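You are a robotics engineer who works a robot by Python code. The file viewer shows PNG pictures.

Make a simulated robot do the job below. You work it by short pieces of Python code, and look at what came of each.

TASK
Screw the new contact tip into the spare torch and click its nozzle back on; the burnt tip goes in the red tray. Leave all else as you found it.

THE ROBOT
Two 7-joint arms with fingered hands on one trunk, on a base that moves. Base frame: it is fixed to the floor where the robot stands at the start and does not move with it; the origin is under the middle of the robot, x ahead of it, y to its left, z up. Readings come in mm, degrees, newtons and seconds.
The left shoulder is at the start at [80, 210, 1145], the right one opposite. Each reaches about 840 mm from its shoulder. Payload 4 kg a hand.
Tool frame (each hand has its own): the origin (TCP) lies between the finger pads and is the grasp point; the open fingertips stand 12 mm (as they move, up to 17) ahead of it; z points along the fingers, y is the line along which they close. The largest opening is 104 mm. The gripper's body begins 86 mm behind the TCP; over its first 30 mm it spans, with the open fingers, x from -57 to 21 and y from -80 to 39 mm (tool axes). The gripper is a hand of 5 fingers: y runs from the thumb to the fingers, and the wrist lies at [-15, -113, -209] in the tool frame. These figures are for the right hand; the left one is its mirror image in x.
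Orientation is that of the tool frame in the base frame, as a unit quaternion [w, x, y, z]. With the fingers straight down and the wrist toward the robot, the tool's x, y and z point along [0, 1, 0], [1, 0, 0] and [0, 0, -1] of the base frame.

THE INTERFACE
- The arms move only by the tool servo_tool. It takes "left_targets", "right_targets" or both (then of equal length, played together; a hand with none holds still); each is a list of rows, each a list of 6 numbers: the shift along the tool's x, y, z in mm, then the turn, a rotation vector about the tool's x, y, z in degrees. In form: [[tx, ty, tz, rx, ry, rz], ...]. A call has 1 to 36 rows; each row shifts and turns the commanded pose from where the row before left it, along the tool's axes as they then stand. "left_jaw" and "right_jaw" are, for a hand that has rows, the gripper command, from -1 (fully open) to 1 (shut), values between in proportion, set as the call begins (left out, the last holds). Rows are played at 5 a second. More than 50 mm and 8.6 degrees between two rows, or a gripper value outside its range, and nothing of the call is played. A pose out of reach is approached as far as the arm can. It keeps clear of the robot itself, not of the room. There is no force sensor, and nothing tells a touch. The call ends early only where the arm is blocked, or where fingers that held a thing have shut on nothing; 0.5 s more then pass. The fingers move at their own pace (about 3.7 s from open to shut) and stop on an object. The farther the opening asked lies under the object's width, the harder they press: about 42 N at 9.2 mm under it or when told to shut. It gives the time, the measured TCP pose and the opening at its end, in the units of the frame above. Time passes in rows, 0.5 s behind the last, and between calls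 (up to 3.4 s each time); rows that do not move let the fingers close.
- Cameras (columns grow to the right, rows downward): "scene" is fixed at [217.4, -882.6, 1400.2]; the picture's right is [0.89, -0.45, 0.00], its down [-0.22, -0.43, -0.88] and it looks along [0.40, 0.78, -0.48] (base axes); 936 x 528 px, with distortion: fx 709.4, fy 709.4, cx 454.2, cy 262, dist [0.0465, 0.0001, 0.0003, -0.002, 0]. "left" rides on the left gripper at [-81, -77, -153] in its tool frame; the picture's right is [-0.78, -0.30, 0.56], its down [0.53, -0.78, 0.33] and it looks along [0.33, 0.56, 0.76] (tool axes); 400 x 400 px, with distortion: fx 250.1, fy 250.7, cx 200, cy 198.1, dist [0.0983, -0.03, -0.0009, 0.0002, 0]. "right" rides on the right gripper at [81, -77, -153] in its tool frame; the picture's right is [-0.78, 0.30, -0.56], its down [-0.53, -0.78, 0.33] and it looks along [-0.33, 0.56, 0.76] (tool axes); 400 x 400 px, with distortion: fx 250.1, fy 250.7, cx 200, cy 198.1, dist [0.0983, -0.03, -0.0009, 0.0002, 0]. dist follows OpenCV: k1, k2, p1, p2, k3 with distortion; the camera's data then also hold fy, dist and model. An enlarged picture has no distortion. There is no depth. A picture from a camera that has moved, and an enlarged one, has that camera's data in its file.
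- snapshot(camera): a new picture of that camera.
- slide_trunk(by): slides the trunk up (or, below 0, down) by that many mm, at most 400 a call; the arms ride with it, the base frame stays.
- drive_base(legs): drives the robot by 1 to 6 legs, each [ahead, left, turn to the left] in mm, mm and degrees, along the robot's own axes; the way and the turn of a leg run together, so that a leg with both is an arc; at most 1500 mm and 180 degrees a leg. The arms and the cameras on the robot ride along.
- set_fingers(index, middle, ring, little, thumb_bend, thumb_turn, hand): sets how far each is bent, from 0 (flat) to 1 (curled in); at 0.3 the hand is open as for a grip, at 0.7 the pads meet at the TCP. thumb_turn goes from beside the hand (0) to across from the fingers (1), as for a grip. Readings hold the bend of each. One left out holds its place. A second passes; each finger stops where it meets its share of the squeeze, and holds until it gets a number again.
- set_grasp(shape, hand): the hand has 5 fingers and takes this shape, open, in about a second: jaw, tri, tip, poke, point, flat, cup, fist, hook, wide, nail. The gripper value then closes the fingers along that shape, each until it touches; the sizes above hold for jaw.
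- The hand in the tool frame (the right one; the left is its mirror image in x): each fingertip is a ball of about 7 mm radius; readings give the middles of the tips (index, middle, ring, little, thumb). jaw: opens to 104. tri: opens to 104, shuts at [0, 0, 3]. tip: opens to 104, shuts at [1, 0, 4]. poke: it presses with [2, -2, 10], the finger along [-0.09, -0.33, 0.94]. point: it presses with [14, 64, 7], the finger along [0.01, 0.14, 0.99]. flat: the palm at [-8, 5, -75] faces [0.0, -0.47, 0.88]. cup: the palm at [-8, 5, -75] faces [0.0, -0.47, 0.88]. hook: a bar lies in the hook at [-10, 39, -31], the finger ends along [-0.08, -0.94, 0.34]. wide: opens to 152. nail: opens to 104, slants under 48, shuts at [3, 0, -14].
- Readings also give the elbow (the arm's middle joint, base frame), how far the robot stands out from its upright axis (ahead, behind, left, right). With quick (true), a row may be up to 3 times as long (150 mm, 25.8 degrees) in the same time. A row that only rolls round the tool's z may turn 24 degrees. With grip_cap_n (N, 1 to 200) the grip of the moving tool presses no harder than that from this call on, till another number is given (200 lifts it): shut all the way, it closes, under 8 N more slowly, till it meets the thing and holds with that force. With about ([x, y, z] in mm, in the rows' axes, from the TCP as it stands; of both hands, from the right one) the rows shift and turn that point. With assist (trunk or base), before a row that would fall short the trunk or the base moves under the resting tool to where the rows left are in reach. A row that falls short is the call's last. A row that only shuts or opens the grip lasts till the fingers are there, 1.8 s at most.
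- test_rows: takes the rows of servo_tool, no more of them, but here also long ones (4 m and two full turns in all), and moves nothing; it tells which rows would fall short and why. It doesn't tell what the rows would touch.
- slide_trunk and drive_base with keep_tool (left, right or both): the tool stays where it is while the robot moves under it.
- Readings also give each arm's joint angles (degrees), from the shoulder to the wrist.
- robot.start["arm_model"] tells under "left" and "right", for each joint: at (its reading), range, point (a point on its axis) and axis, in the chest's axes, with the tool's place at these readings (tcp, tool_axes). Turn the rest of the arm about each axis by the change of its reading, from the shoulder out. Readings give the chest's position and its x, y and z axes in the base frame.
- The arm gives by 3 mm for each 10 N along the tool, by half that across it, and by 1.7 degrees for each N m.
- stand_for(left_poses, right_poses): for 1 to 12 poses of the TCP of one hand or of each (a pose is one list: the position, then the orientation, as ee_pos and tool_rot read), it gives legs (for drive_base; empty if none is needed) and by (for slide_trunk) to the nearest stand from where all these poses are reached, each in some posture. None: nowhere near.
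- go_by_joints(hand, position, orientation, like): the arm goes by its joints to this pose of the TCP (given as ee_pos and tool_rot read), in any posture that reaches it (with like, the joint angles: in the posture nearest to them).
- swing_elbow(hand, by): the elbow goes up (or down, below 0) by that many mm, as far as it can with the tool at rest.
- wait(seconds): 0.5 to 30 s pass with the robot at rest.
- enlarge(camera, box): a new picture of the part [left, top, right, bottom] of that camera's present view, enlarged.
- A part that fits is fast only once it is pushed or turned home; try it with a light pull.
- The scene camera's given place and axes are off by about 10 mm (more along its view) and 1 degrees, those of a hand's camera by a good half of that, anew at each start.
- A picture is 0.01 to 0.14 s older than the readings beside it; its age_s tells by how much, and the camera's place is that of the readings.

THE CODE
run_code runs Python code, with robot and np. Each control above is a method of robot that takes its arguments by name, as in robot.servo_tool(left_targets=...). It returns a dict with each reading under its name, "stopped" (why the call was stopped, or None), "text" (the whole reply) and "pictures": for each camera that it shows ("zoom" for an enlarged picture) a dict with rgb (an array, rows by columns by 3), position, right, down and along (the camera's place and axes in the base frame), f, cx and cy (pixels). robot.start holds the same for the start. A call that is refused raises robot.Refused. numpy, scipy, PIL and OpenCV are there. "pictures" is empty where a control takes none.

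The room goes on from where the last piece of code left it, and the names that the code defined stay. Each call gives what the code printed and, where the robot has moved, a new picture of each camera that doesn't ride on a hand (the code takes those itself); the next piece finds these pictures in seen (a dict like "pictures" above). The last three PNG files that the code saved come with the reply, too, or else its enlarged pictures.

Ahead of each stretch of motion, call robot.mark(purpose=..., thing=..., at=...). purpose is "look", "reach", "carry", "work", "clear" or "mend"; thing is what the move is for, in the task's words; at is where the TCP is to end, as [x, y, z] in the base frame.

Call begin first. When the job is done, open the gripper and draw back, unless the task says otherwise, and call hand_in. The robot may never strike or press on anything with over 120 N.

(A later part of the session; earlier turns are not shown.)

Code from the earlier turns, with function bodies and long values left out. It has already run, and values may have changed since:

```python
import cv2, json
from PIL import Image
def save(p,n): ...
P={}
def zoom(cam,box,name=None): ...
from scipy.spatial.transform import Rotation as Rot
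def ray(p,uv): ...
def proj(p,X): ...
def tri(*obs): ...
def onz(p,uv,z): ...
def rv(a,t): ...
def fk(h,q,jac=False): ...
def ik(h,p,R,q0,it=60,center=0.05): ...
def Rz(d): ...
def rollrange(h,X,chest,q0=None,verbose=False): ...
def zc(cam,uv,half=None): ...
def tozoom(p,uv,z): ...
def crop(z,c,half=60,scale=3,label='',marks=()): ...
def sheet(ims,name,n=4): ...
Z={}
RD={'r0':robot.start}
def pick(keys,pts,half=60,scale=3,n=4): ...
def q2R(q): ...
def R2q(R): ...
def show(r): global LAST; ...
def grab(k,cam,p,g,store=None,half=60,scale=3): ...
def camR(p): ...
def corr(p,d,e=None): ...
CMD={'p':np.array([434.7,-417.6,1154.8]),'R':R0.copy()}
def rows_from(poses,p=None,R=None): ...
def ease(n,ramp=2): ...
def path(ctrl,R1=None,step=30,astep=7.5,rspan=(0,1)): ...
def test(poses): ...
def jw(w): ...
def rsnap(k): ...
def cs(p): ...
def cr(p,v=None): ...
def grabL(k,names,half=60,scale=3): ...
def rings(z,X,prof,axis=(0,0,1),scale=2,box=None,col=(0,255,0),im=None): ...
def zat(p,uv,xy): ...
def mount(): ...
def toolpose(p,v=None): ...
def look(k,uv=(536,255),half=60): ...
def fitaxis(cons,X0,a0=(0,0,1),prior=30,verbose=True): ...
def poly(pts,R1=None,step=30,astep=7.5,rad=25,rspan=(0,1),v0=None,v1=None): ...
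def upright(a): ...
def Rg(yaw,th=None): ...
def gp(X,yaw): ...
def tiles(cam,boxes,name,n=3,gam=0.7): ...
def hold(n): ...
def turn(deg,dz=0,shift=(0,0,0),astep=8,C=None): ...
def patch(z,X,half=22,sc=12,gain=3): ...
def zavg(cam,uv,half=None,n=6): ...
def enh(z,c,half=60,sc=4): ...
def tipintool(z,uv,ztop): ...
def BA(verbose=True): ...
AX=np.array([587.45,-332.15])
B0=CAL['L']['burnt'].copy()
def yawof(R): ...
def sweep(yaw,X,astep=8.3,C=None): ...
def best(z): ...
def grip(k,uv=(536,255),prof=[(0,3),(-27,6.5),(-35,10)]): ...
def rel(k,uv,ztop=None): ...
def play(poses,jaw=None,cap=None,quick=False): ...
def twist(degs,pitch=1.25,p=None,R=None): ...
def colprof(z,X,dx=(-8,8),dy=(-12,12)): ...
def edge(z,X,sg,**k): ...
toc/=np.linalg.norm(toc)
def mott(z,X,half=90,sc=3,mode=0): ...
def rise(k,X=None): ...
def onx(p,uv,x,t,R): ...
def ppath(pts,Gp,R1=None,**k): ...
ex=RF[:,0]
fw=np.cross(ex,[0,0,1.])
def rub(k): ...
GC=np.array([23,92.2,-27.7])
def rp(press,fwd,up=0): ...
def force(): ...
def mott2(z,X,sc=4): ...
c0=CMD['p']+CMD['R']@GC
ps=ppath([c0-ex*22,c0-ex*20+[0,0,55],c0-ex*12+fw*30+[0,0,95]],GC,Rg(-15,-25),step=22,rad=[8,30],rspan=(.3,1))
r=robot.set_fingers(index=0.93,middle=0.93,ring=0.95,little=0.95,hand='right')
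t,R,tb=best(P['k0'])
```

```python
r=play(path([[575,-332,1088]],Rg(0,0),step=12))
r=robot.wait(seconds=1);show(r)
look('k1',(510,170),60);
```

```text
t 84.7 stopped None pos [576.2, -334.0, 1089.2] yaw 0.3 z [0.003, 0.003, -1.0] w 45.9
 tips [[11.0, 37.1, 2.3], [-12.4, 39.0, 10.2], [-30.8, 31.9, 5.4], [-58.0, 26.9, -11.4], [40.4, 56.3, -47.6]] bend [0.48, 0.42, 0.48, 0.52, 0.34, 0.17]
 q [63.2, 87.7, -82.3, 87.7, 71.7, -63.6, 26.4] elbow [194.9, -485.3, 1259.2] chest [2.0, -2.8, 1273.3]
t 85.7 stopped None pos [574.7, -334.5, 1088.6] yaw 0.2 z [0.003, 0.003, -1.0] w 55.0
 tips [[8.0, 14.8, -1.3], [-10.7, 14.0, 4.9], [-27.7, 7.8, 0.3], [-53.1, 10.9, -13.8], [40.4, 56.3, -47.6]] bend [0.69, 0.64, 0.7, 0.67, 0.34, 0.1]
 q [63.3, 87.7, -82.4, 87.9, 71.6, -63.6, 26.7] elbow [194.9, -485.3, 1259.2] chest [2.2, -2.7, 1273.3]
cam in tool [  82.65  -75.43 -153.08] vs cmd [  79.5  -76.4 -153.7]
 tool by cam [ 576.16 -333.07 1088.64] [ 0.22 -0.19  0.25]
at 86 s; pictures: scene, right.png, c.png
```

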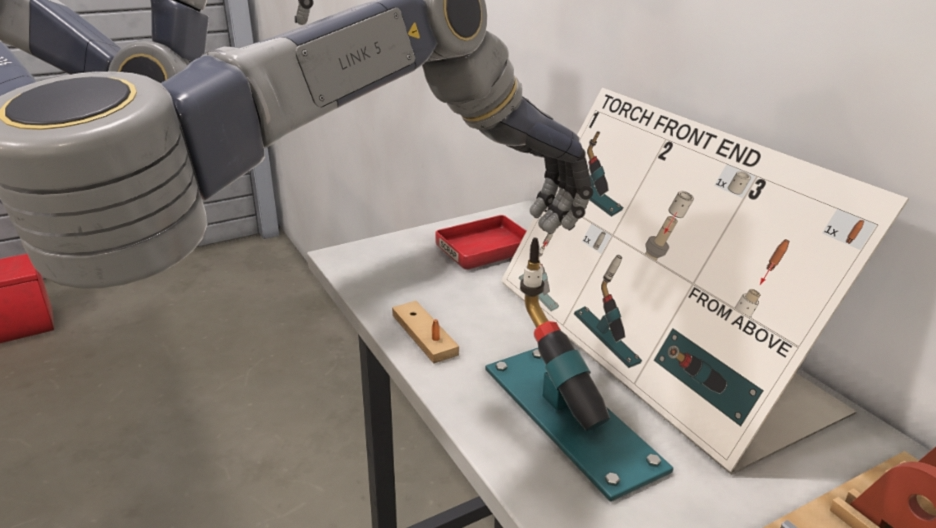

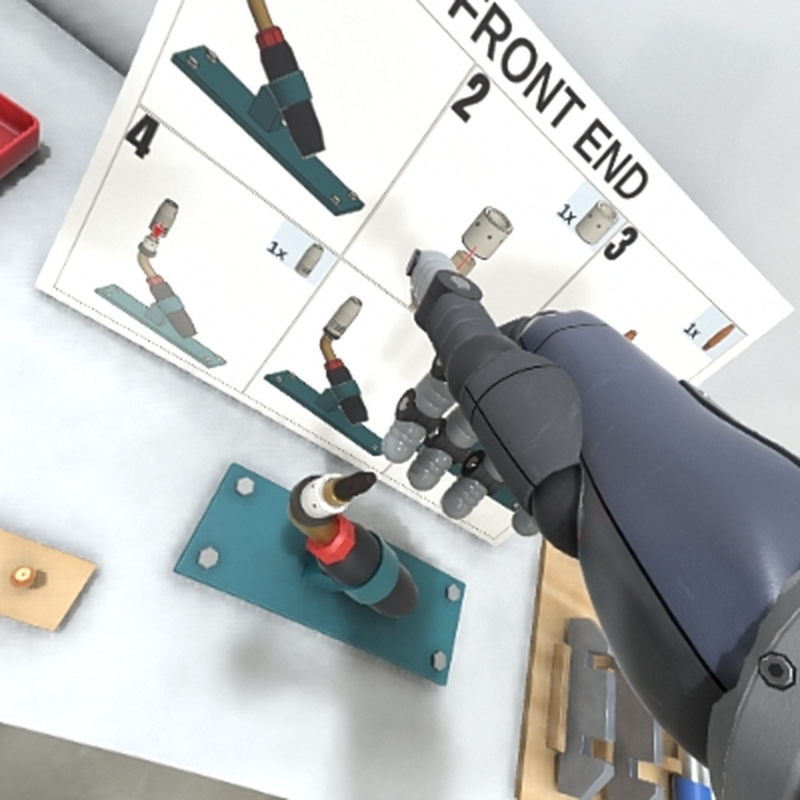

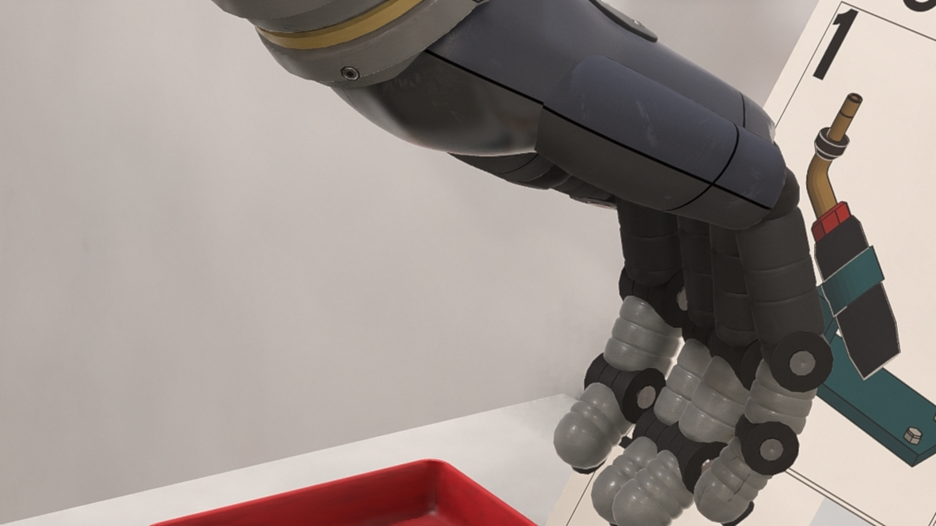

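```python
r=robot.wait(seconds=2);show(r)
look('k2',(535,175),44);
z=zc('right',(235,215),45);Z['k2','kn']=z
Image.fromarray((255*(crop(z,(200,200),200,2)/255.)**.7).astype(np.uint8)).save('right.png')
```

```text
t 87.7 stopped None pos [574.8, -334.5, 1088.6] yaw 0.2 z [0.003, 0.003, -1.0] w 70.0
 tips [[3.8, -17.2, -25.1], [-9.8, -17.5, -20.2], [-23.6, -21.0, -24.6], [-37.7, -18.2, -32.2], [40.4, 56.3, -47.6]] bend [0.85, 0.83, 0.83, 0.84, 0.34, 0.1]
 q [63.3, 87.7, -82.4, 87.9, 71.6, -63.6, 26.7] elbow [194.9, -485.3, 1259.2] chest [2.1, -2.7, 1273.3]
cam in tool [  82.55  -75.53 -153.08] vs cmd [  79.4  -76.4 -153.7]
 tool by cam [ 576.15 -333.18 1088.65] [ 0.22 -0.19  0.25]
at 88 s; pictures: scene, c.png, right.png
```

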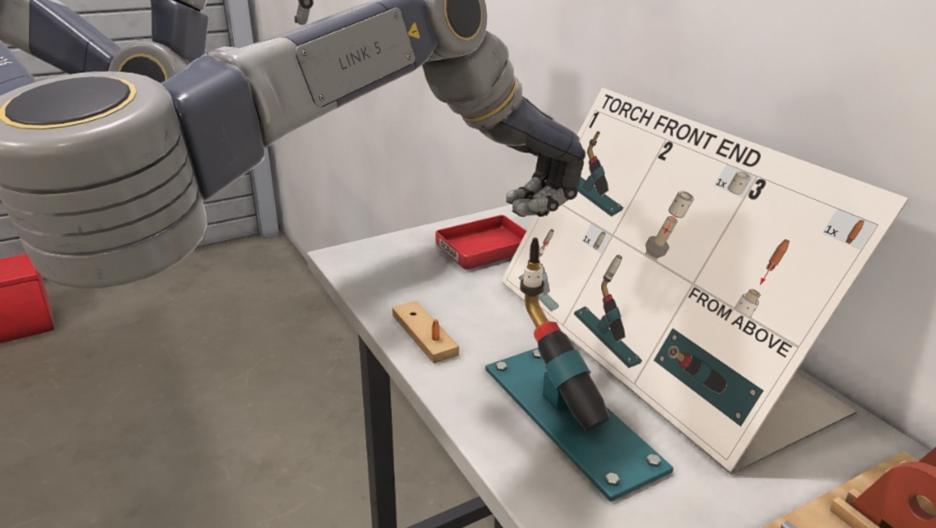

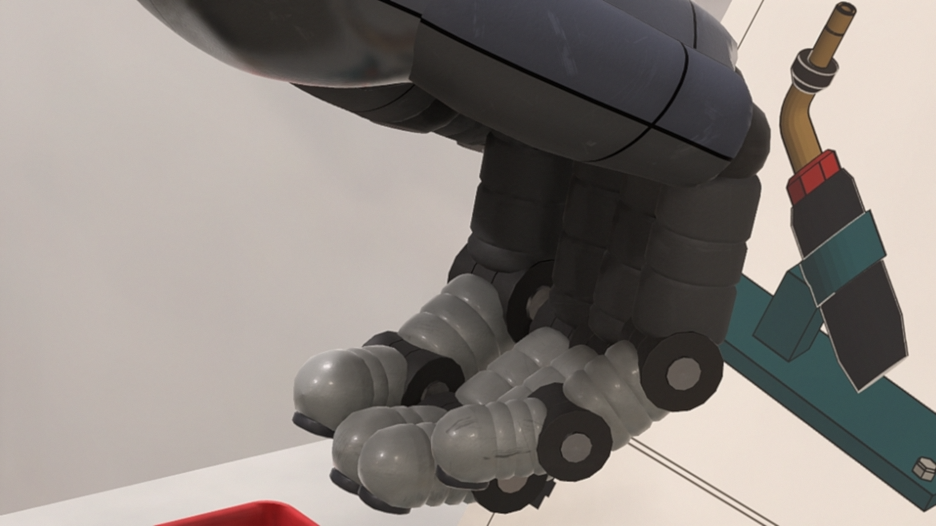

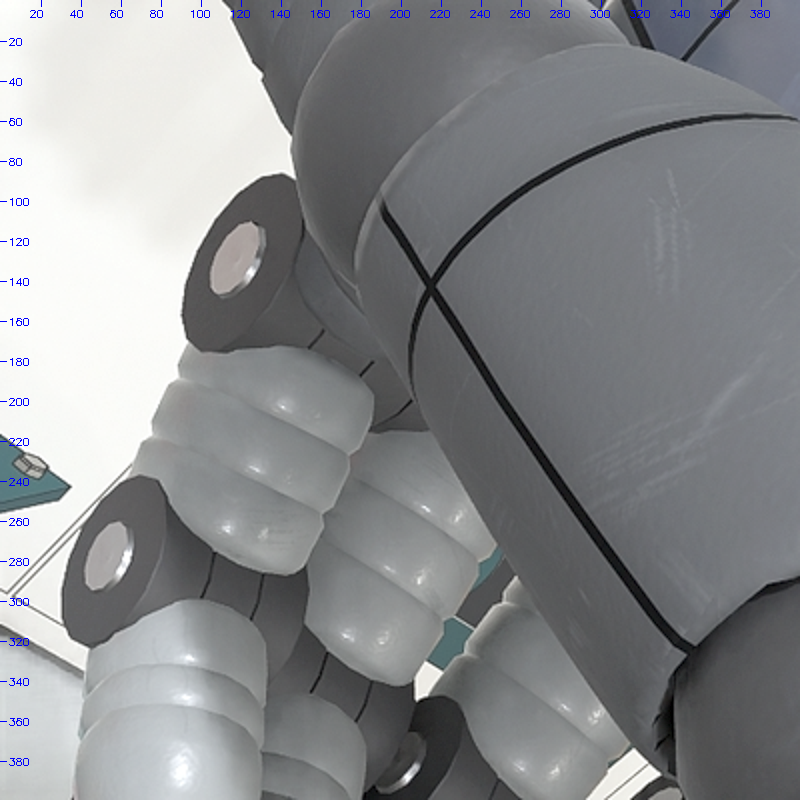

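```python
r=robot.wait(seconds=0.5);show(r)
look('k3',(535,190),44);
z=zc('right',(222,235),42);Z['k3','kn']=z
Image.fromarray((255*(crop(z,(200,200),200,2)/255.)**.7).astype(np.uint8)).save('right.png')
t,R,tb=best(z)
for i in range(4):
    X=np.array(LAST['right_fingertips'][i]);print(proj(cr(z),t+R@X)*2,proj(cs(Z['s','k3']),tb+R@X))
```

```text
t 88.2 stopped None pos [574.8, -334.5, 1088.6] yaw 0.2 z [0.003, 0.003, -1.0] w 69.3
 tips [[3.9, -17.1, -29.5], [-10.9, -16.1, -23.7], [-22.6, -20.8, -26.5], [-37.3, -19.4, -35.9], [40.4, 56.3, -47.6]] bend [0.86, 0.84, 0.84, 0.85, 0.34, 0.1]
 q [63.3, 87.7, -82.4, 87.9, 71.6, -63.6, 26.6] elbow [194.9, -485.3, 1259.2] chest [2.1, -2.7, 1273.3]
cam in tool [  82.55  -75.53 -153.08] vs cmd [  79.4  -76.4 -153.7]
 tool by cam [ 576.12 -333.2  1088.65] [ 0.21 -0.19  0.24]
[315.41 617.21] [337.19 279.36]
[424.95 708.73] [387.45 342.12]
[553.03 835.41] [402.09 358.46]
[792.5  892.91] [461.69 337.63]
at 88 s; pictures: scene, c.png, right.png
```

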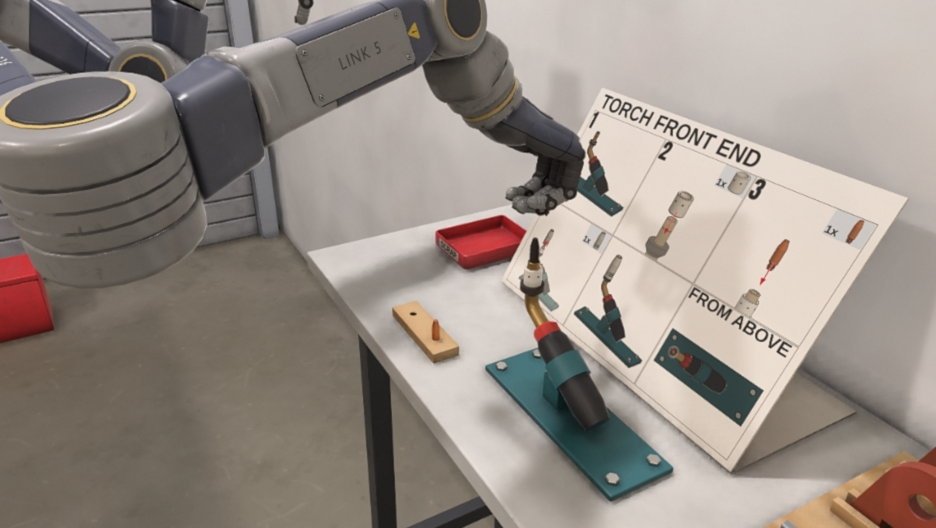

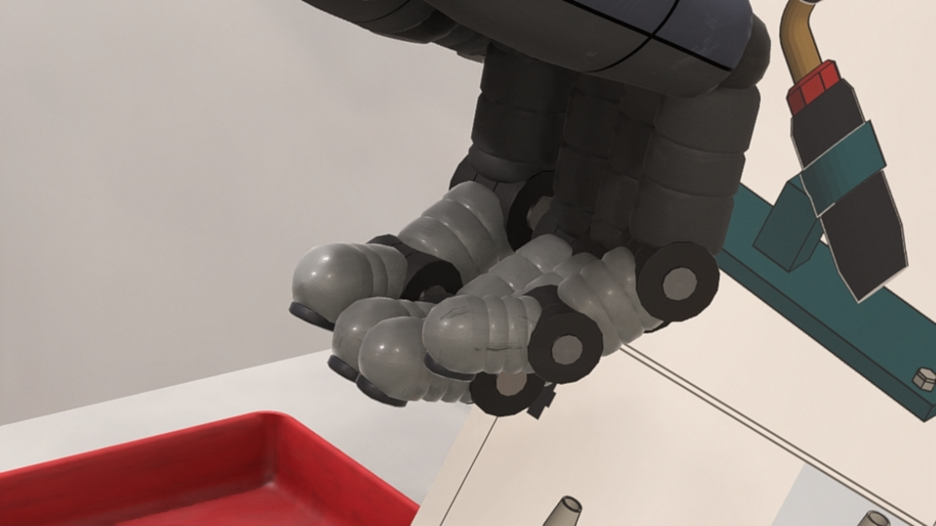

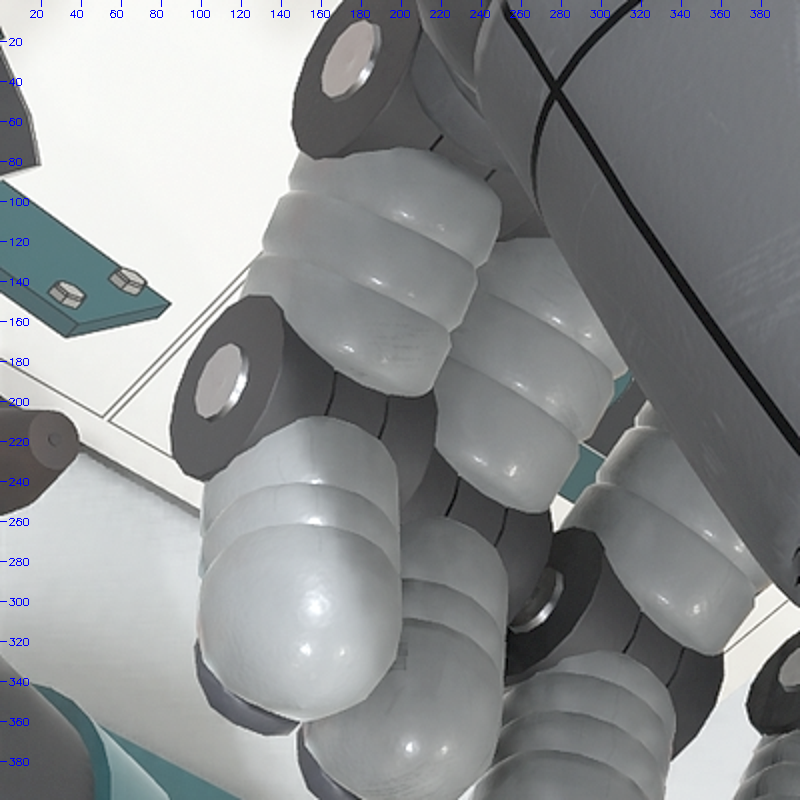

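```python
def totool(p,t,R,dx=0):
    q=dict(p);q.update(position=R.T@(p['position']-t)-np.array([1,-0.14,0])*dx,right=R.T@p['right'],down=R.T@p['down'],along=R.T@p['along']);return q
def joint(uh,us,w): return tri((totool(cr(z),t,R,w),np.array(uh)/2),(totool(cs(Z['s','k3']),tb,R,-w),us))
print('idx tip',joint((300,620),(331,281),0))
print('idx DIP',joint((220,382),(433,303),8.3))
print('idx PIP',joint((348,57),(547,217),9))
print('ring DIP',joint((538,597),(511,379),8.3))
print('mid tip',joint((402,715),(370,340),0))
```

```text
idx tip (array([  4.76, -17.71, -29.02]), [0.06, 0.06])
idx DIP (array([  6.18,  -2.17, -24.59]), [0.52, 0.52])
idx PIP (array([  9.24,  21.41, -34.72]), [0.24, 0.24])
ring DIP (array([-24.43,  -5.16, -24.87]), [2.18, 2.18])
mid tip (array([ -8.8 , -17.87, -23.82]), [0.35, 0.35])
at 88 s; pictures: none, as the robot has not moved
```

```python
GK=np.array([-1.0,8.5,-27]);G=GK
CMD['p']=tb.copy();CMD['R']=R.copy()
RK=Rg(-120,20)
ps=ppath([[*AX,1074]],GK,RK,step=12,astep=8,v0=3,v1=2)
ps=[(p,R_) for p,R_ in ps]
n=18;X0=CMD['p']+CMD['R']@GK
ps=[(X0+(np.array([*AX,1074])-X0)*u-Rg(-120*u,20*u)@GK,Rg(-120*u,20*u)) for u in ease(n,1)]
test(ps+[(np.array([*AX,1046])-Rg(y,20)@GK,Rg(y,20)) for y in range(-120,181,30)])
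robot.mark(purpose='reach',thing='burnt tip',at=(np.array([*AX,1046])-RK@GK).tolist())
r=play(ps)
def knu(k):
    p=robot.snapshot(camera='right')['pictures']['right'];P[k]=p;RD[k]=LAST
    z=zavg('right',(208,226),40,2);Z[k,'grip']=z;zs=zavg('scene',(536,245),None,3);Z['s',k]=zs
    t,R,tb=best(z);print(' G at',tb+R@G,'cmd G',CMD['p']+CMD['R']@G,'rot',np.degrees(Rot.from_matrix(R@CMD['R'].T).as_rotvec()),'chest',LAST['chest axes'][2])
    X=t+R@G;X[2]=B0[2]+t[2]-tb[2]
    a=rings(cr(z),X,[(0,3),(-27,6.5),(-35,10)],im=crop(z,(200,200),200,2));b=crop(zs,(468,263),200,2)
    Image.fromarray((255*(np.hstack([a,b])/255.)**.75).astype(np.uint8)).save(k+'.png')
knu('k4')
```

```text
right hand would fall short: row 29 (row 29: joint 7 at its end (1 is at the shoulder); short by 2.0 mm and 3.0 degrees; another posture of the arm reaches the last pose; with assist the robot looks for a place from which the rows are in reach)
right fingertips at the last pose, as now bent (base frame): [[611.0, -337.0, 1056.0], [613.0, -323.0, 1051.0], [616.0, -310.0, 1055.0], [611.0, -296.0, 1063.0], [536.0, -374.0, 1048.0]]
t 92.2 stopped None pos [596.9, -318.9, 1052.2] yaw -120.3 z [0.167, 0.294, -0.941] w 64.1
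 tips [[4.0, -14.6, -44.7], [-8.9, -13.3, -45.4], [-23.7, -14.9, -53.9], [-36.9, -14.0, -59.3], [40.4, 56.3, -47.6]] bend [0.93, 0.93, 0.95, 0.95, 0.34, 0.1]
 q [32.1, 87.2, -80.3, 50.6, 69.6, -108.4, 135.4] elbow [322.1, -384.8, 1256.7] chest [3.9, -2.1, 1274.2]
 G at [ 587.86 -332.4  1074.68] cmd G [ 587.45 -332.15 1074.  ] rot [-0.19  0.35 -0.37] chest [0.0032, -0.0013, 1.0]
at 92 s; pictures: scene, k4.png
```

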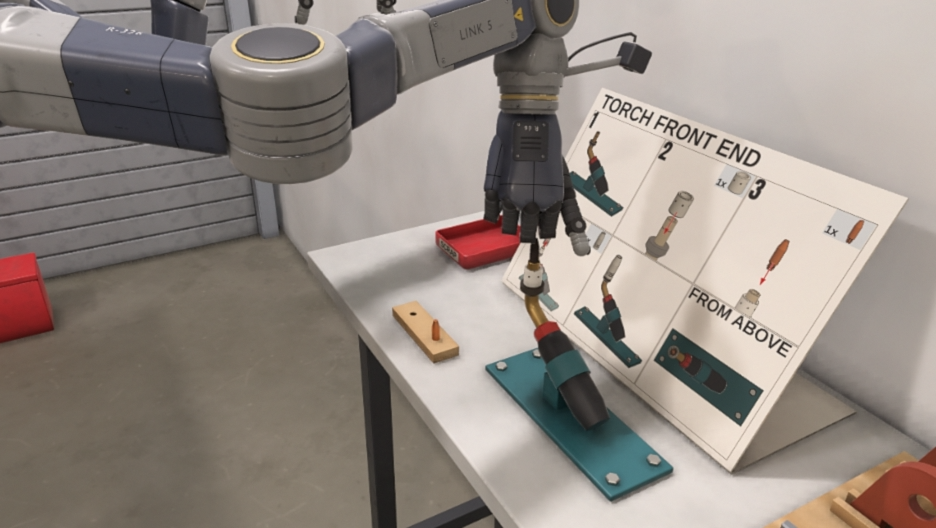

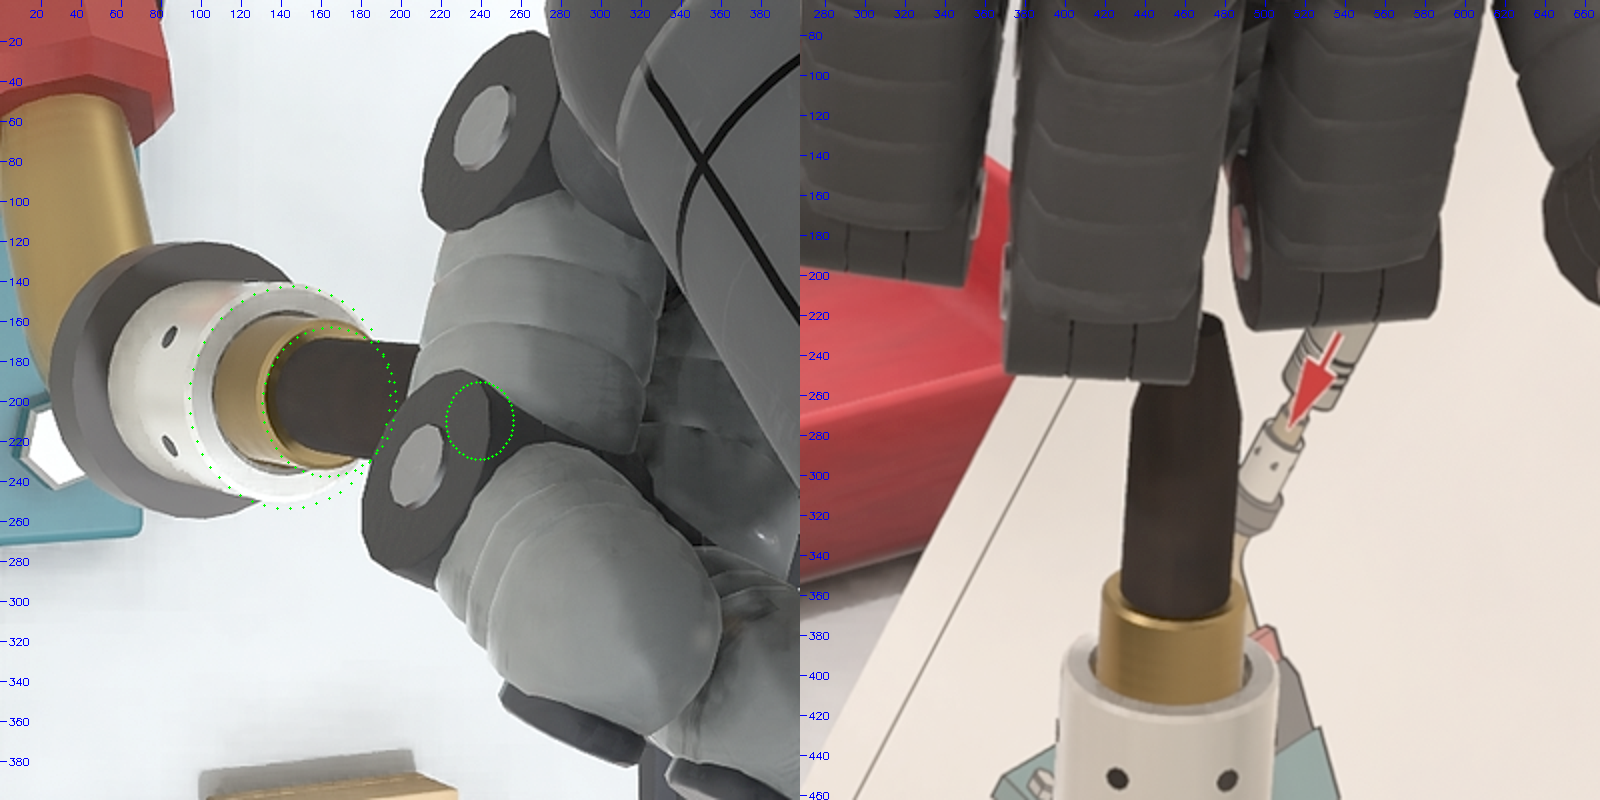

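```python
z=Z['k4','grip'];t,R,tb=best(z)
D=onx(cr(z),np.array((416,466))/2,14.5,t,R)-8.3*np.array([1,-.14,0]);Pp=onx(cr(z),np.array((481,128))/2,18.2,t,R)-9*np.array([1,-.14,0])
print('DIP',D,'PIP',Pp,np.linalg.norm(D-Pp))
zs=cs(Z['s','k4'])
def ony(p,uv,y,t,R):
    o,d=ray(p,uv);o=R.T@(o-t);d=R.T@d;return o+d*(y-o[1])/d[1]
def sp(u,v): return ((u-800)/2+268,v/2+63)
print('idx PIP sides',ony(zs,sp(1240,243),Pp[1],tb,R),ony(zs,sp(1441,235),Pp[1],tb,R))
print('mid PIP sides',ony(zs,sp(1006,280),Pp[1]+2,tb,R),ony(zs,sp(1201,285),Pp[1]+2,tb,R))
```

```text
DIP [  6.2   -3.86 -33.74] PIP [  9.2   21.91 -34.33] 25.952711744889328
idx PIP sides [  1.13  21.91 -32.87] [ 18.29  21.91 -34.63]
mid PIP sides [-18.91  23.91 -29.43] [ -2.04  23.91 -29.55]
at 92 s; pictures: none, as the robot has not moved
```

```python
GK=np.array([-1.2,5,-32.5]);G=GK
CMD['R']=Rot.from_rotvec(np.radians([-0.1,0.2,-0.2])).as_matrix()@CMD['R']
X0=CMD['p']+CMD['R']@GK
def kp(z,yaw,th=8,dxy=(0,0)): R=Rg(yaw,th);return np.array([AX[0]+dxy[0],AX[1]+dxy[1],z])-R@GK,R
ps=[(X0+(np.array([*AX,1068])-X0)*u-Rg(-120,20-12*u)@GK,Rg(-120,20-12*u)) for u in(.5,1)]
ps+=[kp(1063,-118),kp(1059,-112)]+[kp(1059-2.5*i,-112+8*i) for i in range(1,7)]
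robot.mark(purpose='work',thing='burnt tip',at=ps[-1][0].tolist())
r=play(ps)
knu('k5')
```

```text
t 94.7 stopped None pos [586.3, -324.0, 1028.6] yaw -64.3 z [-0.037, 0.106, -0.994] w 63.6
 tips [[5.6, -13.8, -48.0], [-9.5, -12.5, -47.9], [-22.9, -13.9, -53.9], [-36.9, -14.0, -59.3], [40.4, 56.3, -47.6]] bend [0.94, 0.94, 0.95, 0.95, 0.34, 0.1]
 q [41.8, 87.8, -92.7, 73.6, 58.2, -89.7, 97.1] elbow [285.8, -425.0, 1266.3] chest [-1.5, 0.5, 1276.1]
 G at [ 588.04 -331.95 1060.05] cmd G [ 587.45 -332.15 1044.  ] rot [-1.1  -1.34 -0.43] chest [-0.0011, 0.0006, 1.0]
at 95 s; pictures: scene, k5.png
```

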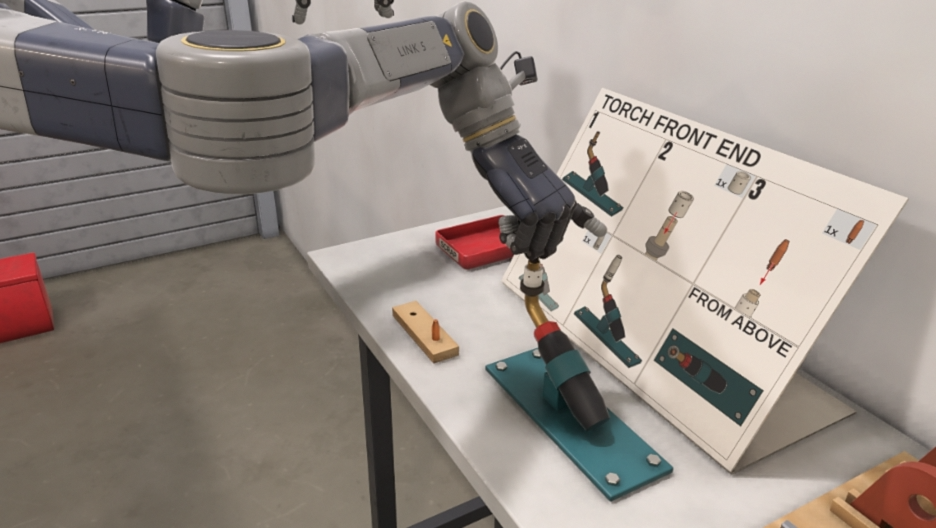

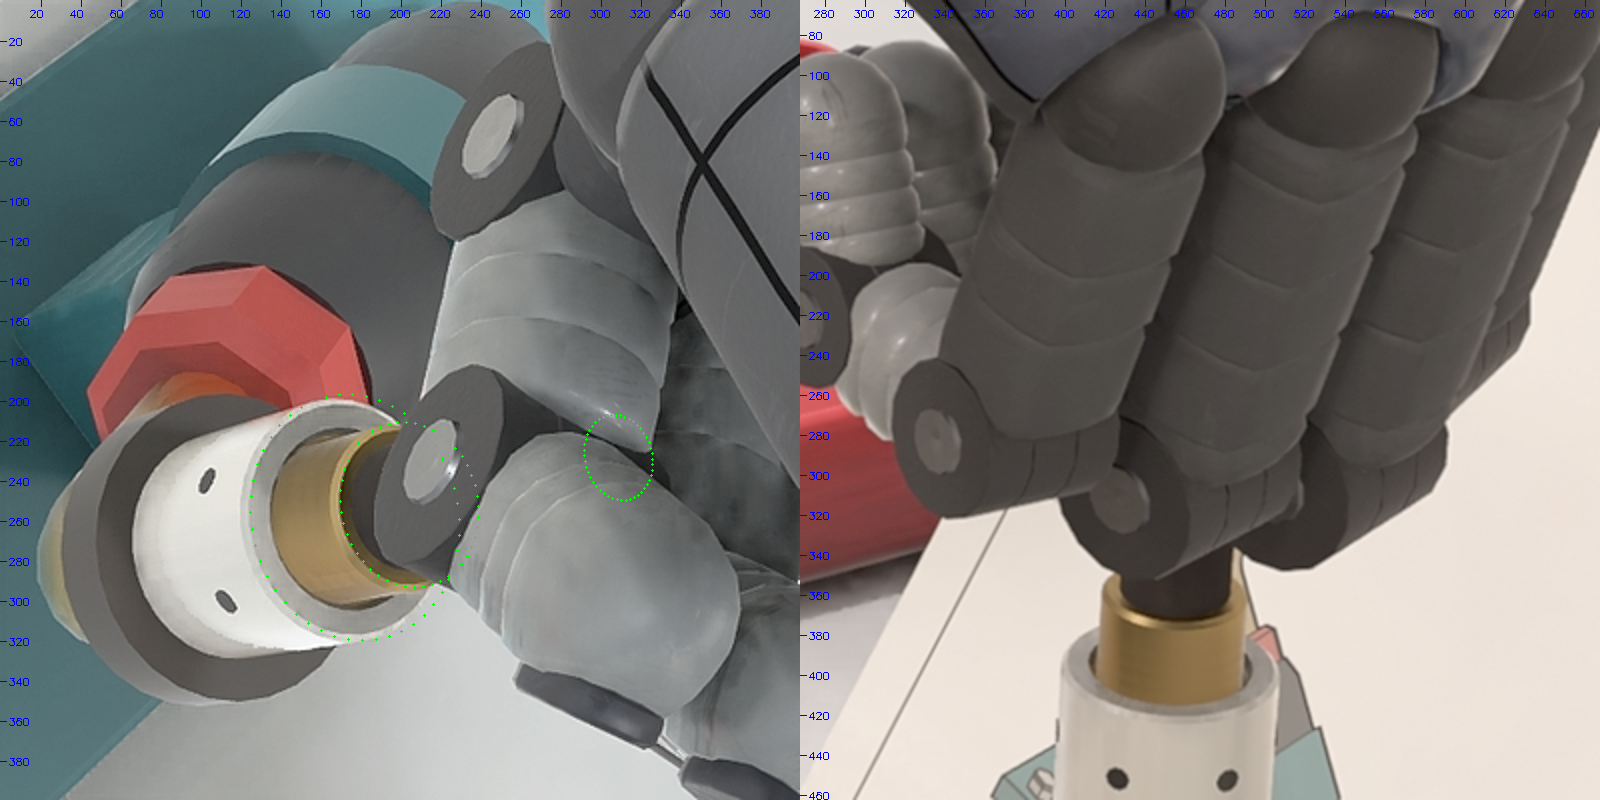

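```python
Z['s','k5']=zavg('scene',(536,245),None,10)
def foot(k): print(k,'foot',round(edge(Z['s',k],B0+5*toc-[0,0,27],1,dx=(0,10),dy=(-8,6)),2))
for k in('g24','k4','k5'):foot(k)
sheet([mott(Z['s',k],B0-[0,0,14]) for k in('g24','k4','k5')],'a.png',3)
sheet([patch(Z['s',k],B0-[0,0,27],half=45,sc=5,gain=1.6) for k in('g24','k4','k5')],'b.png',3)
```

```text
g24 foot 3.04
k4 foot 3.12
k5 foot 3.18
at 95 s; pictures: a.png, b.png
```

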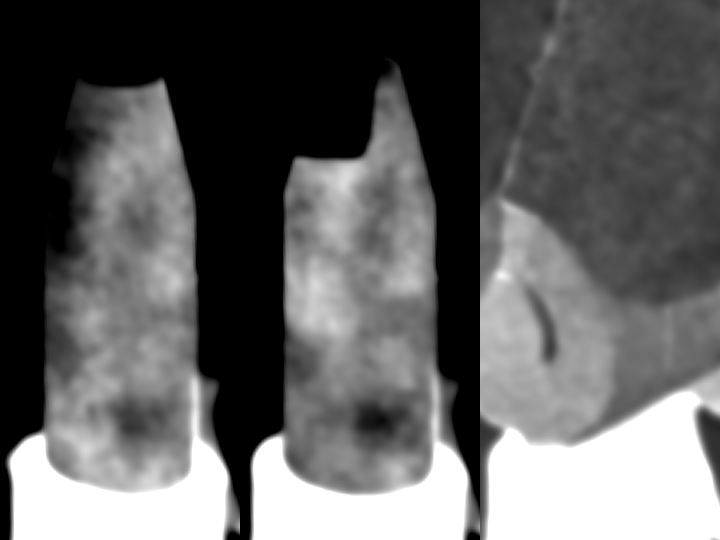

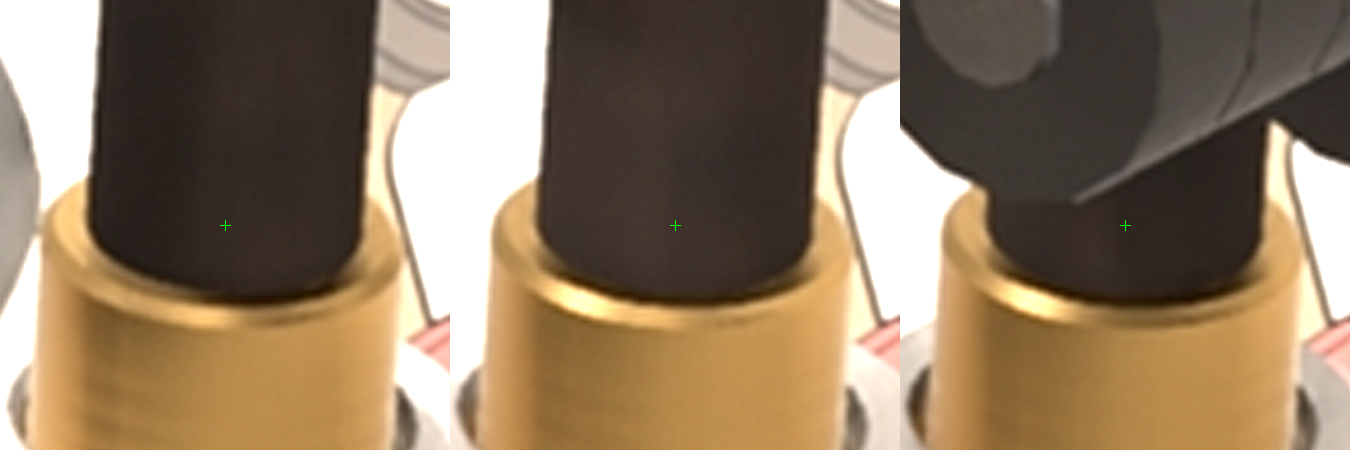

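```python
def kq(z,yaw,gy,th=8):
    R=Rg(yaw,th);g=np.array([-1.4+0.046*gy,gy,-32.5]);return np.array([AX[0],AX[1],z])-R@g,R
ps=[kq(1044,-64+8*i,min(13,5+1.3*i)) for i in range(1,11)]
r=play(ps);G=np.array([-0.8,13,-32.5])
knu('k6');foot('k6')
```

```text
t 97.3 stopped None pos [576.0, -334.9, 1023.9] yaw 15.9 z [-0.116, -0.038, -0.993] w 64.3
 tips [[5.0, -14.0, -45.2], [-9.2, -14.0, -51.9], [-22.9, -13.9, -53.9], [-36.9, -14.0, -59.3], [40.4, 56.3, -47.6]] bend [0.93, 0.97, 0.95, 0.95, 0.34, 0.1]
 q [59.5, 84.0, -88.5, 76.8, 82.8, -60.0, 1.4] elbow [213.7, -480.2, 1242.6] chest [1.4, -0.7, 1277.0]
 G at [ 591.85 -330.74 1055.1 ] cmd G [ 587.45 -332.15 1044.  ] rot [ 0.02 -1.07 -0.14] chest [0.0016, -0.0007, 1.0]
k6 foot 3.18
at 97 s; pictures: scene, k6.png
```

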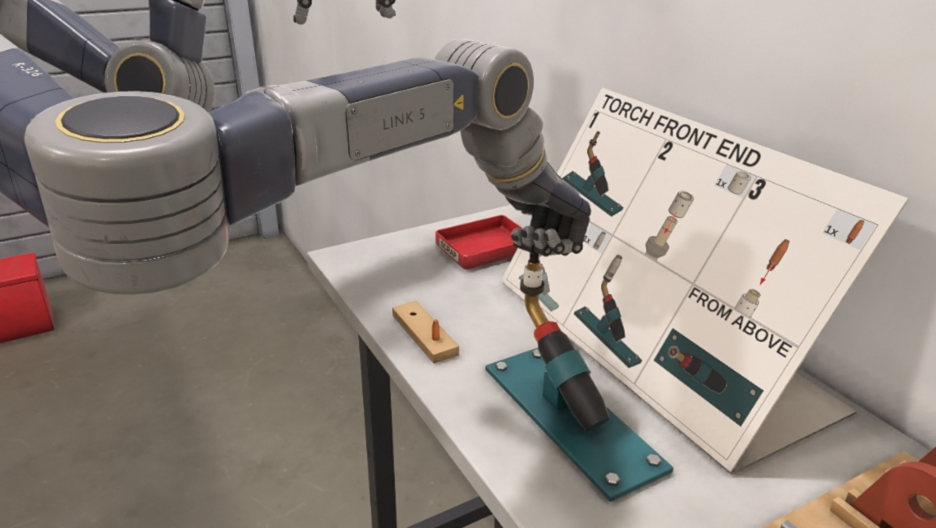

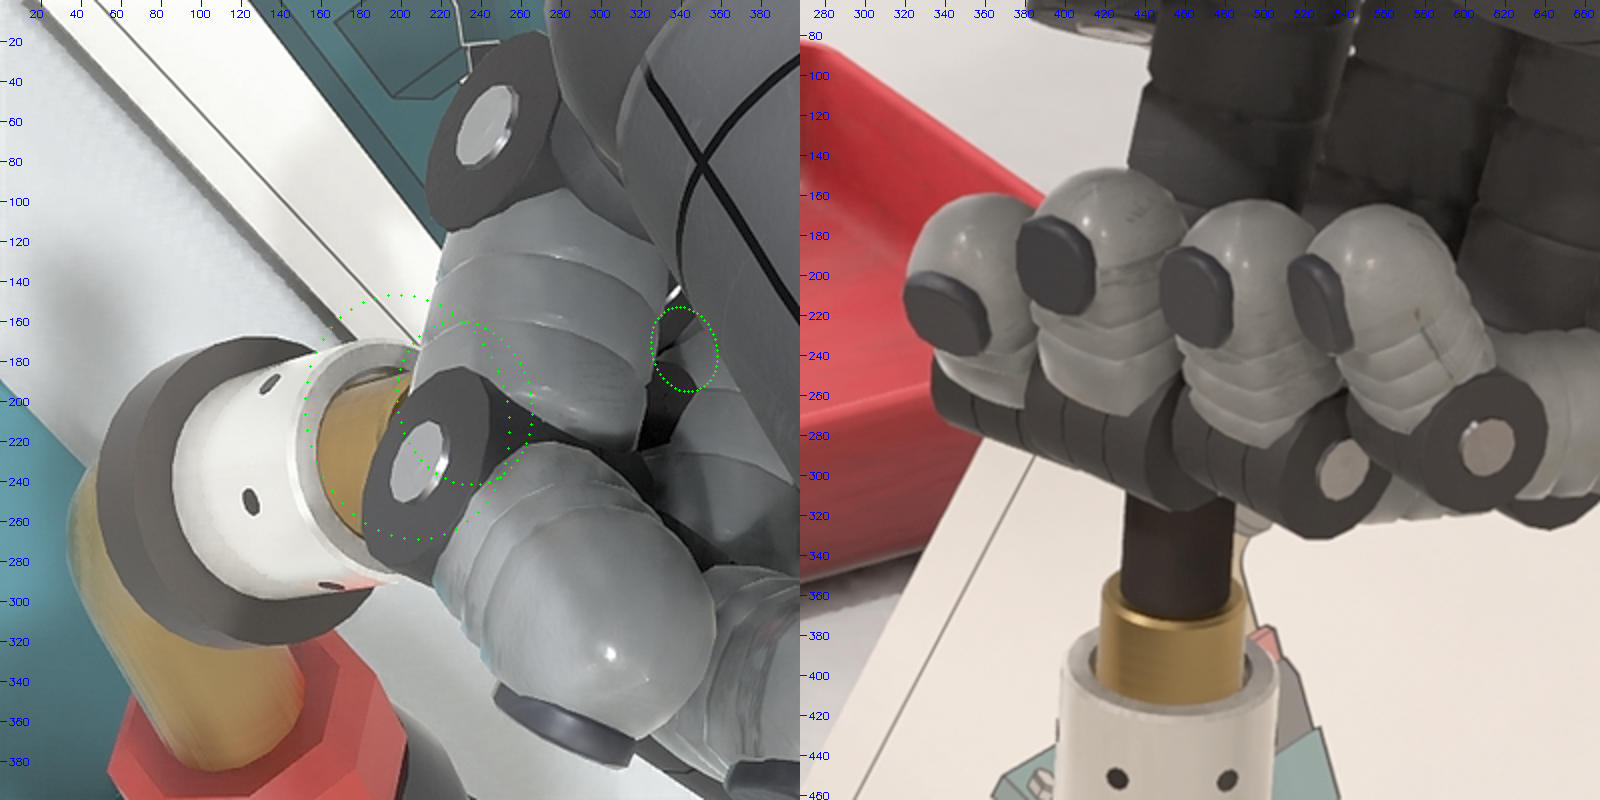

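```python
Z['s','k6']=zavg('scene',(536,245),None,12)
def mott3(z,sc=4):
    c=proj(cs(z),B0-[0,0,22]);M=np.array([[1/sc,-0.06/sc,c[0]-33],[0,1/sc,c[1]-45]])
    f=cv2.GaussianBlur(z['rgb'].astype(np.float32),(0,0),1.3)
    im=cv2.warpAffine(f,M,(70*sc,90*sc),flags=cv2.INTER_CUBIC|cv2.WARP_INVERSE_MAP)
    v=np.log(im[...,0].clip(1)/im[...,2].clip(1));v-=np.median(v[170:290,80:200])
    return np.dstack([np.clip(128+v*1300,0,255).astype(np.uint8)]*3)
sheet([mott3(Z['s',k]) for k in('g18','g24','k4','k6')],'a.png',4)
```

```text
at 97 s; pictures: a.png
```

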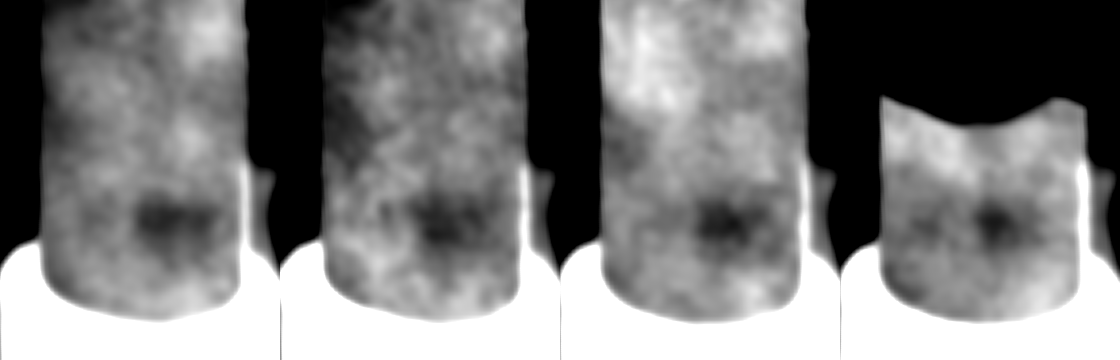

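```python
ps=[kq(max(1041,1044-0.6*i),16+8*i,11) for i in range(1,13)]
r=play(ps);G=np.array([-0.9,11,-32.5])
knu('k7');foot('k7')
Z['s','k7']=zavg('scene',(536,245),None,10)
sheet([mott3(Z['s',k]) for k in('k4','k6','k7')],'a.png',3)
```

```text
t 100.0 stopped None pos [591.6, -342.8, 1022.7] yaw 112.3 z [0.061, -0.124, -0.99] w 64.0
 tips [[5.0, -13.6, -48.9], [-8.8, -14.2, -55.0], [-22.9, -13.9, -53.9], [-36.9, -14.0, -59.3], [40.4, 56.3, -47.6]] bend [0.94, 0.98, 0.95, 0.95, 0.34, 0.1]
 q [23.9, 86.4, -80.0, 7.5, 103.0, -105.4, -126.4] elbow [342.7, -350.5, 1250.2] chest [-2.9, 2.5, 1275.2]
 G at [ 585.79 -328.38 1052.91] cmd G [ 587.46 -332.15 1041.  ] rot [ 0.25 -0.53  0.35] chest [-0.002, 0.0014, 1.0]
k7 foot 3.09
at 100 s; pictures: scene, k7.png, a.png
```

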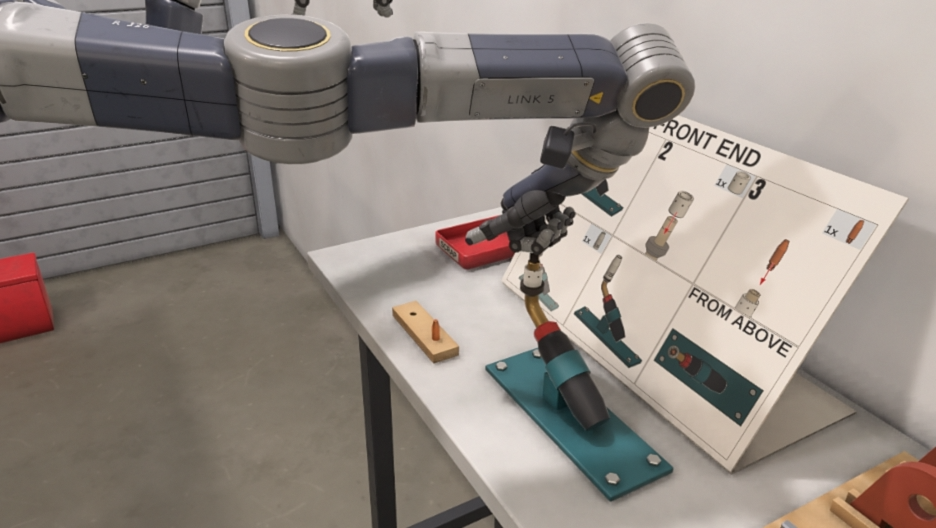

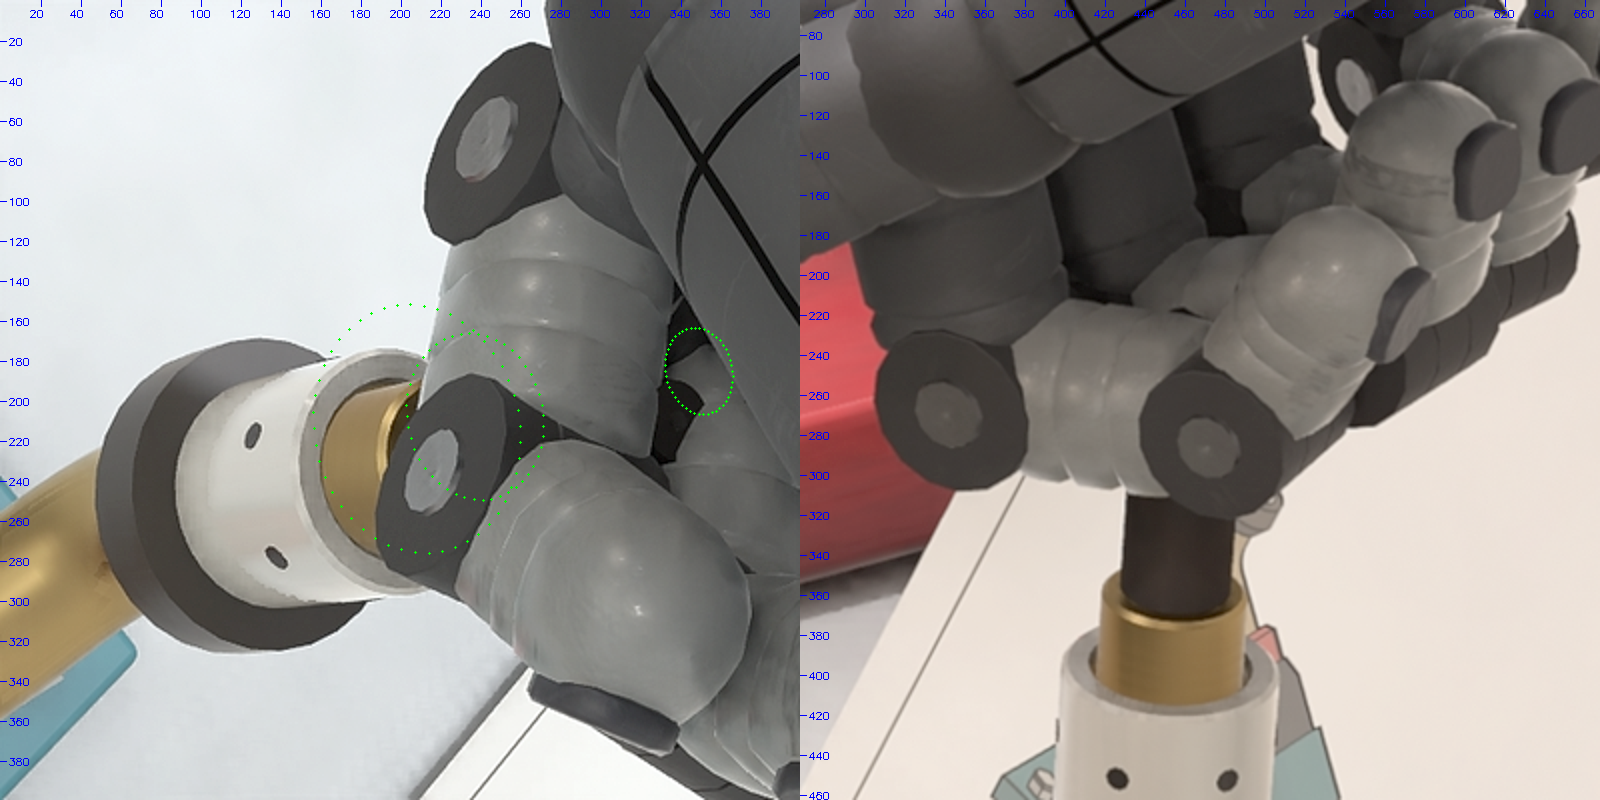

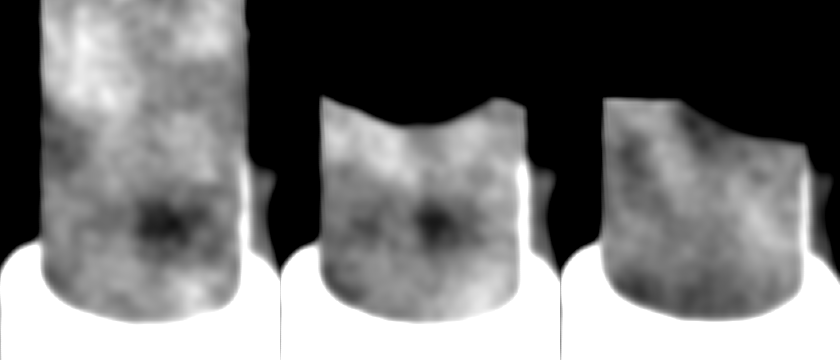

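```python
ps=[kq(z_,112,gy) for z_,gy in((1047,9),(1053,7.5),(1058,7.5),(1063,7.5),(1068,7.5),(1074,7.5))]
robot.mark(purpose='clear',thing='burnt tip',at=ps[-1][0].tolist())
r=play(ps);G=np.array([-1.05,7.5,-32.5])
knu('k8');foot('k8');rise('k8')
Z['s','k8']=zavg('scene',(536,245),None,10)
sheet([mott3(Z['s',k]) for k in('k4','k7','k8')],'a.png',3)
sheet([patch(Z['s',k],B0-[0,0,27],half=45,sc=5,gain=1.6) for k in('k4','k7','k8')],'b.png',3)
```

```text
t 102.4 stopped None pos [592.6, -343.1, 1041.5] yaw 112.0 z [0.052, -0.132, -0.99] w 63.3
 tips [[4.3, -12.6, -45.9], [-8.6, -14.3, -54.4], [-22.9, -13.9, -53.9], [-36.9, -14.0, -59.3], [40.4, 56.3, -47.6]] bend [0.94, 0.98, 0.95, 0.95, 0.34, 0.1]
 q [26.7, 87.9, -78.4, 14.2, 102.5, -106.6, -121.2] elbow [333.7, -364.4, 1260.7] chest [3.3, -1.7, 1274.9]
 G at [ 589.14 -331.18 1072.92] cmd G [ 587.45 -332.15 1074.  ] rot [-0.2  -0.01 -0.03] chest [0.0031, -0.0016, 1.0]
k8 foot 3.09
top edge px -0.17 rise mm 0.18
at 102 s; pictures: scene, k8.png, a.png, b.png
```

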